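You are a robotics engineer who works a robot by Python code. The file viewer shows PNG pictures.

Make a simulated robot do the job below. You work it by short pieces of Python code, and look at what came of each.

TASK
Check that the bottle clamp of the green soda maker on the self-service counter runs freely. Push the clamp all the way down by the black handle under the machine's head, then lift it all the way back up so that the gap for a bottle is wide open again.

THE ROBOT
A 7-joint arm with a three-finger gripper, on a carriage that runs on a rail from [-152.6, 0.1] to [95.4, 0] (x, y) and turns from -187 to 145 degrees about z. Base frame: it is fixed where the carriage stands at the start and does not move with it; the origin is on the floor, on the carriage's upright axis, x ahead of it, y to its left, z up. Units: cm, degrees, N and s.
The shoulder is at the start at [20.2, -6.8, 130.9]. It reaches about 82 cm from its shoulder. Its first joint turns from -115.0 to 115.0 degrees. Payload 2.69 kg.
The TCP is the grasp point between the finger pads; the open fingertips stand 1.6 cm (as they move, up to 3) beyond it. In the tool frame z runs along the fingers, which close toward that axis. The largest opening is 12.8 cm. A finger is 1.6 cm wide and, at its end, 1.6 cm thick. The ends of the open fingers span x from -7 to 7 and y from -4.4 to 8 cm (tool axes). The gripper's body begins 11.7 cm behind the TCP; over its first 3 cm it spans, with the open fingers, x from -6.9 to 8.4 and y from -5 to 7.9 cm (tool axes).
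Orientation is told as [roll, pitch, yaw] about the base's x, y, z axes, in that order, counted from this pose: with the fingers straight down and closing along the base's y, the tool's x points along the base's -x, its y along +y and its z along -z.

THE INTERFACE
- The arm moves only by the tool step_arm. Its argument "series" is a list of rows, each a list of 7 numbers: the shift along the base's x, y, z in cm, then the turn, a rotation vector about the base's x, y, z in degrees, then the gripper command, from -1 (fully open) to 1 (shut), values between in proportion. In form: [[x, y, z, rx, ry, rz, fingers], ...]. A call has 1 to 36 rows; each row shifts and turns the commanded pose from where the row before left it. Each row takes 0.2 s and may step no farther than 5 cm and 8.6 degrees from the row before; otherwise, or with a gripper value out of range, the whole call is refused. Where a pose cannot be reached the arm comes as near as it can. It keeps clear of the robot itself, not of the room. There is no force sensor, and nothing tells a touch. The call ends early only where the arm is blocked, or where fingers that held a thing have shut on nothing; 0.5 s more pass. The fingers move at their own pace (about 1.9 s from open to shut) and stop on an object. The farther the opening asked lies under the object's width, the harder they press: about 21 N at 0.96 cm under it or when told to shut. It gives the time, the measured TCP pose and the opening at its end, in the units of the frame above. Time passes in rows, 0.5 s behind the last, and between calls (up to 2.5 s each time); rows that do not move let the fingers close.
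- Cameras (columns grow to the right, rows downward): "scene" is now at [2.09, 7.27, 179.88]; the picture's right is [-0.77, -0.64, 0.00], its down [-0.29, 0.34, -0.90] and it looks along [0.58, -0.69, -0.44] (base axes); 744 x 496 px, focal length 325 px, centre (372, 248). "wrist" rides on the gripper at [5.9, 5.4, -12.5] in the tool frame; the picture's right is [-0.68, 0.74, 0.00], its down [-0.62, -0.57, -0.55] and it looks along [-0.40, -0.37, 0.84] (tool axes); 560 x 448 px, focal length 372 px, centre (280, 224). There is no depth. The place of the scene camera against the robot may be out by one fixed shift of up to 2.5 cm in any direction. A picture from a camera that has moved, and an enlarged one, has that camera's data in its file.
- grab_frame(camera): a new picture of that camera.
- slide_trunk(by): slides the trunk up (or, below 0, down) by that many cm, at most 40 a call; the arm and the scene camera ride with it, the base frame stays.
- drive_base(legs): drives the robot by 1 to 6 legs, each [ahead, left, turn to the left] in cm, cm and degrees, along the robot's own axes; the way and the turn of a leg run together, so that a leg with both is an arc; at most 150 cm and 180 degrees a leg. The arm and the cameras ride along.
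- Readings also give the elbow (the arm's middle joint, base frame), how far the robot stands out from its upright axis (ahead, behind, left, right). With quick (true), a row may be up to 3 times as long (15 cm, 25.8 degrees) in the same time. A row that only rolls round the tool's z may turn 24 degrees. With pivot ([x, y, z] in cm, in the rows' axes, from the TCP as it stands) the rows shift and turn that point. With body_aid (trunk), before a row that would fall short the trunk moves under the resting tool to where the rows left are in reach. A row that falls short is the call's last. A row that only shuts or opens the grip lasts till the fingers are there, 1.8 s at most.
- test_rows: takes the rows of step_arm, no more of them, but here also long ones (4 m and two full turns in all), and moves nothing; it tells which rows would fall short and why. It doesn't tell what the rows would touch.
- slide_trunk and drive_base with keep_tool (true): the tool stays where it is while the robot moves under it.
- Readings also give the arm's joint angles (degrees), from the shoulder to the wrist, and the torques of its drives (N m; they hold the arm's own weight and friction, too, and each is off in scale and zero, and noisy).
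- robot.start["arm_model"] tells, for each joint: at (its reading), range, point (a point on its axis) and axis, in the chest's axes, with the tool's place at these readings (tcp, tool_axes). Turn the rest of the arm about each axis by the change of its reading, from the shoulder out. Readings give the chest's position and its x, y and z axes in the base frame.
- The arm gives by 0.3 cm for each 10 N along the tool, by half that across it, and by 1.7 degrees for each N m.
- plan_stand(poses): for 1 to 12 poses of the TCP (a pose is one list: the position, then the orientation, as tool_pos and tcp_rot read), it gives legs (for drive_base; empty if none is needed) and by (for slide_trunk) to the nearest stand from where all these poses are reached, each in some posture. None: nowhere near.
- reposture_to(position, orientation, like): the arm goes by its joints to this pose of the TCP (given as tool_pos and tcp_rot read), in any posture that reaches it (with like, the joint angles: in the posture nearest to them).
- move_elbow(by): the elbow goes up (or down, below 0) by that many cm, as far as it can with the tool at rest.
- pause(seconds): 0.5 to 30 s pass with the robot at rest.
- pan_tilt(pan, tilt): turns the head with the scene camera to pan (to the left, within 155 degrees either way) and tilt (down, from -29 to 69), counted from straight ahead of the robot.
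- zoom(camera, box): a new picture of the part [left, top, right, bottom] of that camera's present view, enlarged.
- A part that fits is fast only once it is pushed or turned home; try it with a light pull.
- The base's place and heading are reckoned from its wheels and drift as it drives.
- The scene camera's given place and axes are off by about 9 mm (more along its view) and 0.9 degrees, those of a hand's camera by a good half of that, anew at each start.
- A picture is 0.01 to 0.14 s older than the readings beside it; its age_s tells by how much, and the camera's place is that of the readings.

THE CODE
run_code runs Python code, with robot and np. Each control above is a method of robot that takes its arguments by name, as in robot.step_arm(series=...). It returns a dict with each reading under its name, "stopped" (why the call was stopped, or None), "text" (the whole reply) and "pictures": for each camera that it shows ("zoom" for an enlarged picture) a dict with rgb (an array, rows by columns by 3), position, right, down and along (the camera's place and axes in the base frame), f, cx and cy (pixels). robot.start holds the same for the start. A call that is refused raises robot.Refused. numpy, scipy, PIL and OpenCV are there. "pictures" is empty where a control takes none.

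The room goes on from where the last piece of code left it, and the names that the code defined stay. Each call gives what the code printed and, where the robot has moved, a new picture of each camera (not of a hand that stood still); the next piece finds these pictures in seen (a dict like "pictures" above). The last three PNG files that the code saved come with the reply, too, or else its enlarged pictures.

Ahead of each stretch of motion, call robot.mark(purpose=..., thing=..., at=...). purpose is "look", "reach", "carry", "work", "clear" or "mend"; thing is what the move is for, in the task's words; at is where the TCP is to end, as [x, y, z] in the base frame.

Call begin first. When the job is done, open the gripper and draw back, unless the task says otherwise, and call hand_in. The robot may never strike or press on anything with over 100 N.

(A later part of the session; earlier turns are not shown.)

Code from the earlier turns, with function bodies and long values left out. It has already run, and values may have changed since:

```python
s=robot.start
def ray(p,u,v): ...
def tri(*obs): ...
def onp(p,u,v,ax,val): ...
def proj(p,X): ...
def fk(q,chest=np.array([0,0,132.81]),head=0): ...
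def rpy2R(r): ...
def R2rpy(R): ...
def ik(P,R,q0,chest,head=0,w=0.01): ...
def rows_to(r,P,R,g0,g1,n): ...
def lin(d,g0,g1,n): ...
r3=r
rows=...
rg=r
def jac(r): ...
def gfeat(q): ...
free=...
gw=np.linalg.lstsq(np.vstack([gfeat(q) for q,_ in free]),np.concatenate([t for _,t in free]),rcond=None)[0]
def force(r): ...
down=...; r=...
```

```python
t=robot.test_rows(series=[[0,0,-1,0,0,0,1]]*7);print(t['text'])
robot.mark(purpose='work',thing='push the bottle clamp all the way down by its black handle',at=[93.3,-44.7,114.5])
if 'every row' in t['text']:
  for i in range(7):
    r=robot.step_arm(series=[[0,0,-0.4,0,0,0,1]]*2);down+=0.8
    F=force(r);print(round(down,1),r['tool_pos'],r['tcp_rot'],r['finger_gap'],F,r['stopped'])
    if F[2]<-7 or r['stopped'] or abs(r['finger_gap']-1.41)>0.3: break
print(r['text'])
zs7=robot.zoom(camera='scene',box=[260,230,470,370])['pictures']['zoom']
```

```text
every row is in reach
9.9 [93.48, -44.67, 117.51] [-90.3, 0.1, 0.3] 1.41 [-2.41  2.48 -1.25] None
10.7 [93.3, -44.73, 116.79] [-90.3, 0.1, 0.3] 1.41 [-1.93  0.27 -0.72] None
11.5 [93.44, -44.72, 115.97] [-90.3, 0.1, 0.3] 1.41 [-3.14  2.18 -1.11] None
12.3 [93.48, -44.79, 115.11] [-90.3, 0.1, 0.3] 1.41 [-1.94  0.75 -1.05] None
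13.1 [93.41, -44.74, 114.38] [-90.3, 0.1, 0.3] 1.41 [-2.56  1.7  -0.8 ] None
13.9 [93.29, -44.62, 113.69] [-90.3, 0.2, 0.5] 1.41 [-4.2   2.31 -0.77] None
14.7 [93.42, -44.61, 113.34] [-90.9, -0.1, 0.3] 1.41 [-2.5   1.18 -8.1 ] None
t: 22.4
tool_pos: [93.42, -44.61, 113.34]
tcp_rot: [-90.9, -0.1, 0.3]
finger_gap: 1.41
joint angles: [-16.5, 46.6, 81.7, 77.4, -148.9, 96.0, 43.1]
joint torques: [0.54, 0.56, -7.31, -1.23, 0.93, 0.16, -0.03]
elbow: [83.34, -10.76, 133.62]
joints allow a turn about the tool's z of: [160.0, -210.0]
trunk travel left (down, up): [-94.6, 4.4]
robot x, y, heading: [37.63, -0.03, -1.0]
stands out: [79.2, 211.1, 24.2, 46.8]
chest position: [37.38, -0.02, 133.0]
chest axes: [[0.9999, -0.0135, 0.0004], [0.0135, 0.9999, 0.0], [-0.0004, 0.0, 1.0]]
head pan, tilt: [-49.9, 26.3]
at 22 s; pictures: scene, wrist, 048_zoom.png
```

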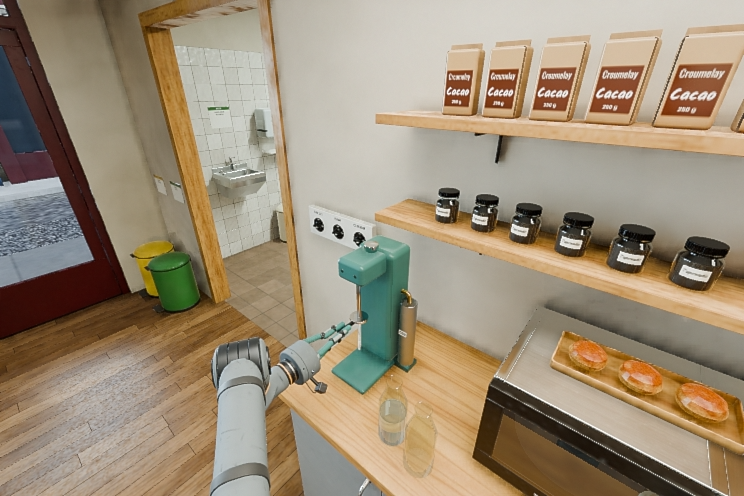

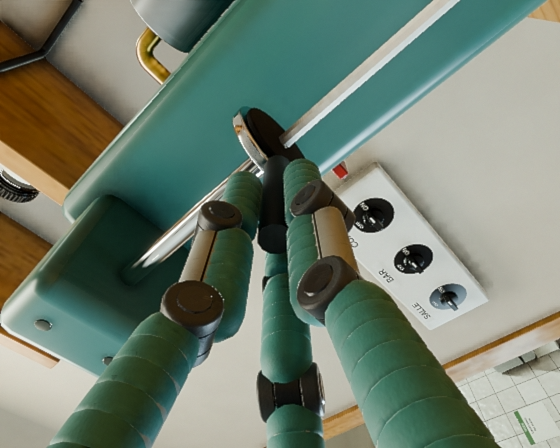

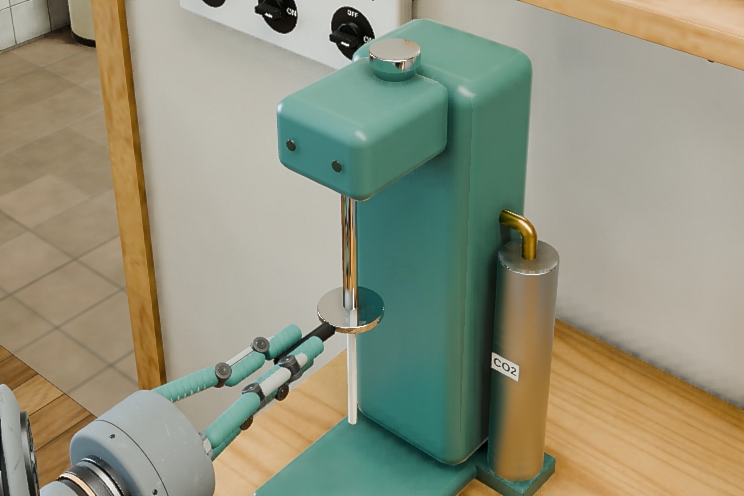

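```python
za=robot.zoom(camera='scene',box=[300,280,424,363])['pictures']['zoom']
robot.mark(purpose='work',thing='push the bottle clamp all the way down by its black handle',at=[93.3,-44.7,113.2])
r=robot.step_arm(series=[[0,0,-0.25,0,0,0,1]]*2);down+=0.5
print(round(down,1),r['tool_pos'],r['tcp_rot'],r['finger_gap'],force(r),r['stopped'])
zb=robot.zoom(camera='scene',box=[300,280,424,363])['pictures']['zoom']
```

```text
15.2 [93.42, -44.61, 113.29] [-91.6, -0.5, 0.4] 1.41 [ -1.02   0.23 -17.23] None
at 23 s; pictures: scene, wrist, 050_zoom.png, 052_zoom.png
```

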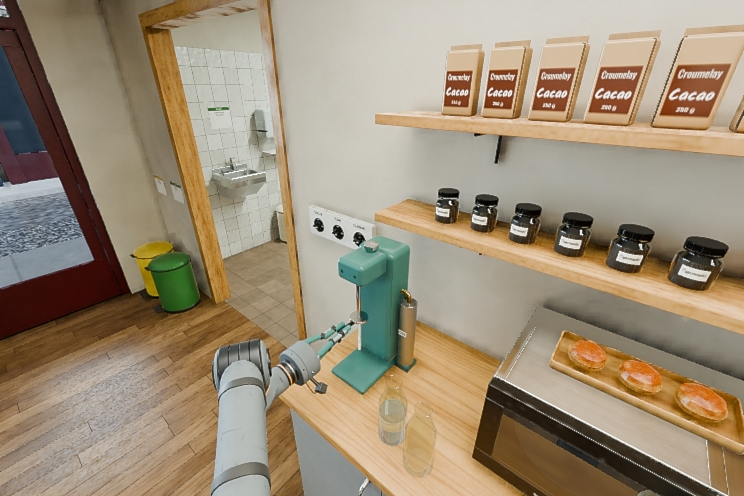

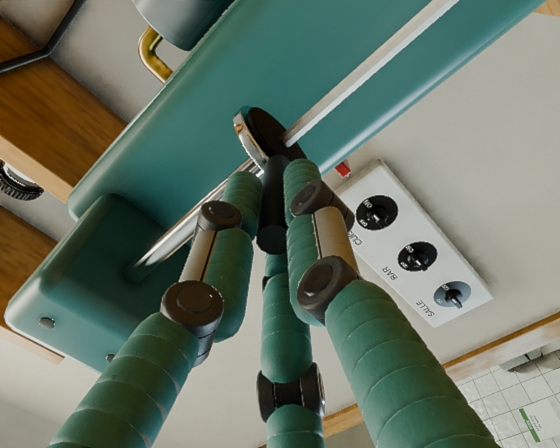

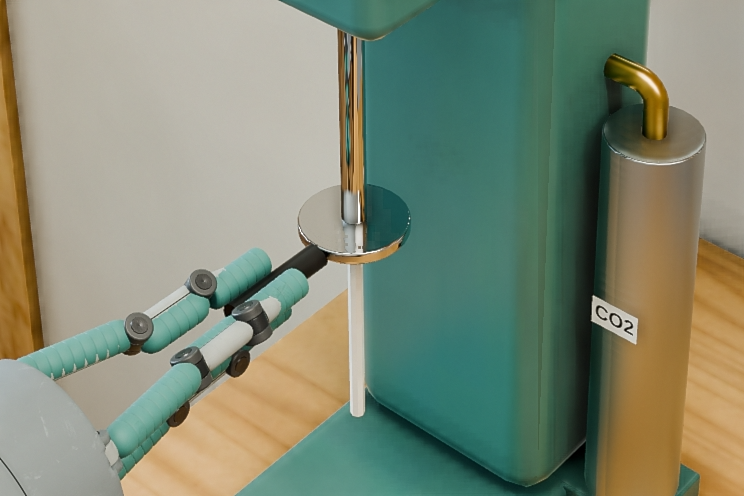

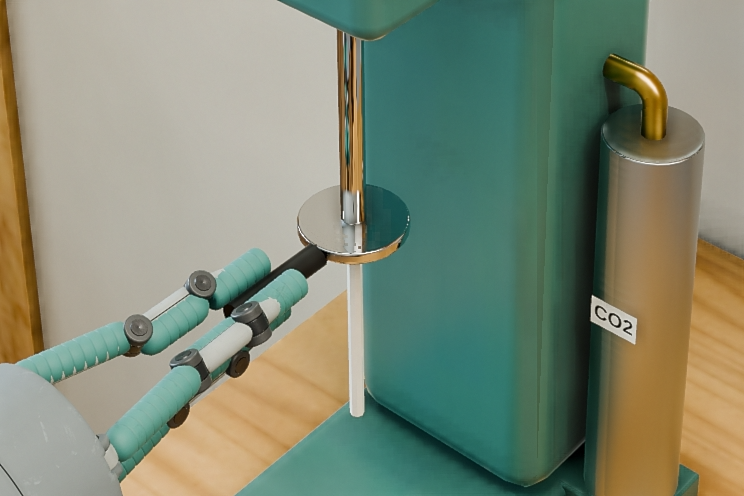

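```python
robot.mark(purpose='work',thing='lift the bottle clamp all the way up by its black handle',at=[93.3,-44.7,127.8])
r=robot.step_arm(series=lin([0,0,down+0.5],1,1,16));down=-0.5
print(r['text'],force(r))
zc=robot.zoom(camera='scene',box=[290,220,422,308])['pictures']['zoom']
zwc=robot.zoom(camera='wrist',box=[150,60,390,252])['pictures']['zoom']
```

```text
t: 26.5
tool_pos: [93.46, -44.6, 127.36]
tcp_rot: [-89.5, 0.6, 0.4]
finger_gap: 1.41
joint angles: [-20.2, 51.4, 56.2, 92.3, -143.5, 87.2, 36.6]
joint torques: [0.63, 1.83, -16.59, -9.22, -1.26, 3.79, -0.05]
elbow: [80.07, -8.3, 145.9]
joints allow a turn about the tool's z of: [140.0, -210.0]
trunk travel left (down, up): [-94.6, 4.4]
robot x, y, heading: [37.63, -0.03, -1.0]
stands out: [79.2, 211.1, 24.0, 46.8]
chest position: [37.48, -0.13, 132.75]
chest axes: [[0.9999, -0.0134, -0.0016], [0.0134, 0.9999, 0.0012], [0.0016, -0.0012, 1.0]]
head pan, tilt: [-49.9, 26.3] [-4.45  0.92 11.52]
at 27 s; pictures: scene, wrist, 055_zoom.png, 056_zoom.png
```

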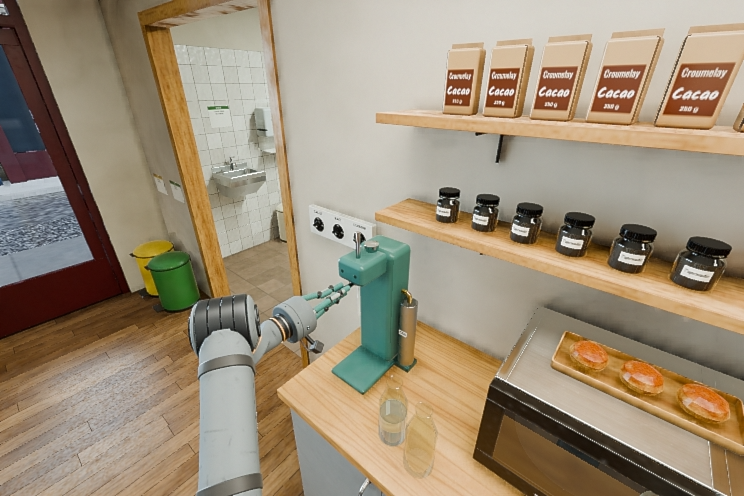

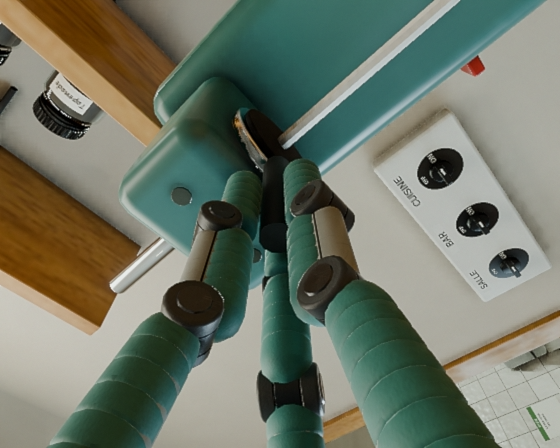

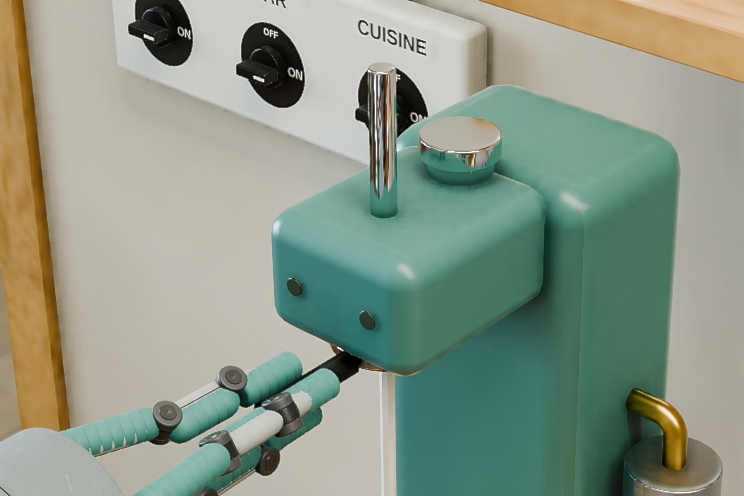

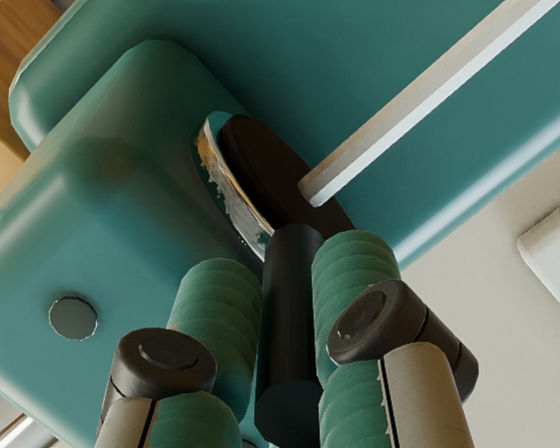

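```python
robot.mark(purpose='clear',thing='black handle of the soda maker',at=[93.3,-28.6,128.0])
rows=[[0,0,0,0,0,0,0.55],[0,0.1,0,0,0,0,0.45],[0,0.3,0,0,0,0,0.35]]+lin([0,15.6,0],0.3,-1,9)
r=robot.step_arm(series=rows);print(r['text'])
zd=robot.zoom(camera='scene',box=[290,220,422,308])['pictures']['zoom']
ze=robot.zoom(camera='scene',box=[230,220,500,400])['pictures']['zoom']
```

```text
t: 30.4
tool_pos: [93.22, -28.6, 127.89]
tcp_rot: [-89.9, 0.2, -0.1]
finger_gap: 12.8
joint angles: [-34.7, 47.9, 52.5, 102.3, -134.0, 101.2, 33.9]
joint torques: [0.4, 0.75, -10.22, -4.34, -0.47, 1.06, 0.07]
elbow: [80.69, 2.77, 147.5]
joints allow a turn about the tool's z of: [190.0, -210.0]
trunk travel left (down, up): [-94.6, 4.4]
robot x, y, heading: [37.63, -0.03, -1.0]
stands out: [79.2, 211.1, 24.2, 29.5]
chest position: [37.33, -0.0, 132.89]
chest axes: [[0.9999, -0.0134, 0.0], [0.0134, 0.9999, 0.0001], [0.0, -0.0001, 1.0]]
head pan, tilt: [-49.9, 26.3]
at 30 s; pictures: scene, wrist, 059_zoom.png, 060_zoom.png
```

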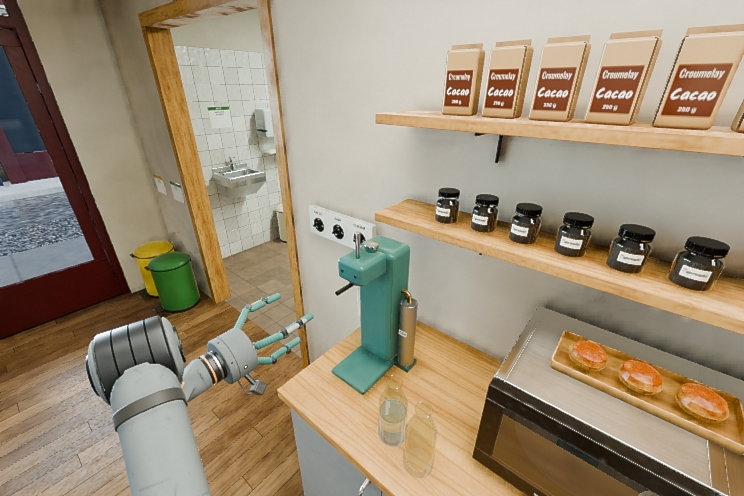

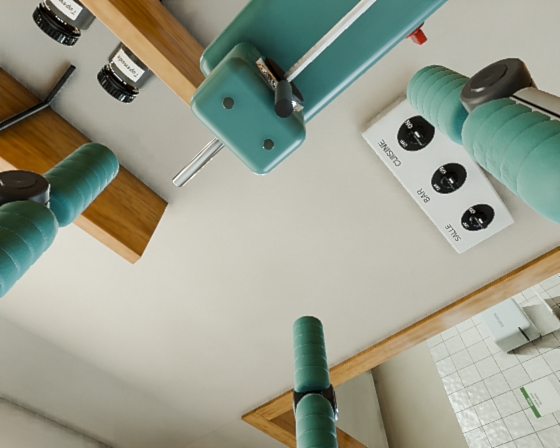

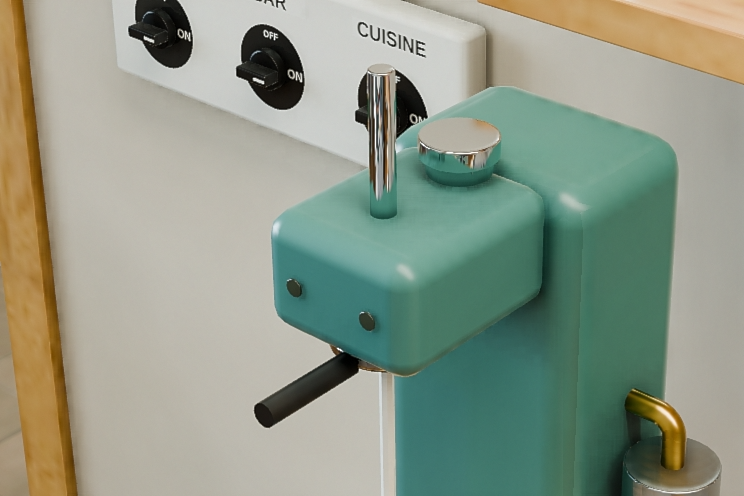

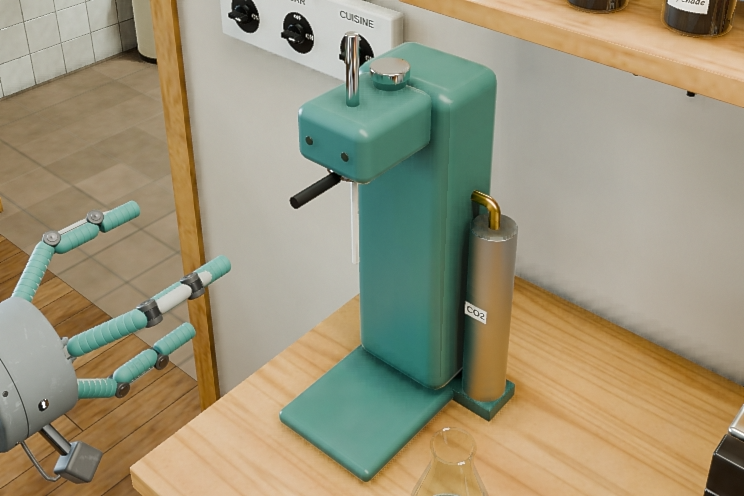

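Request:
hand_in()

```text
Handed in.
```

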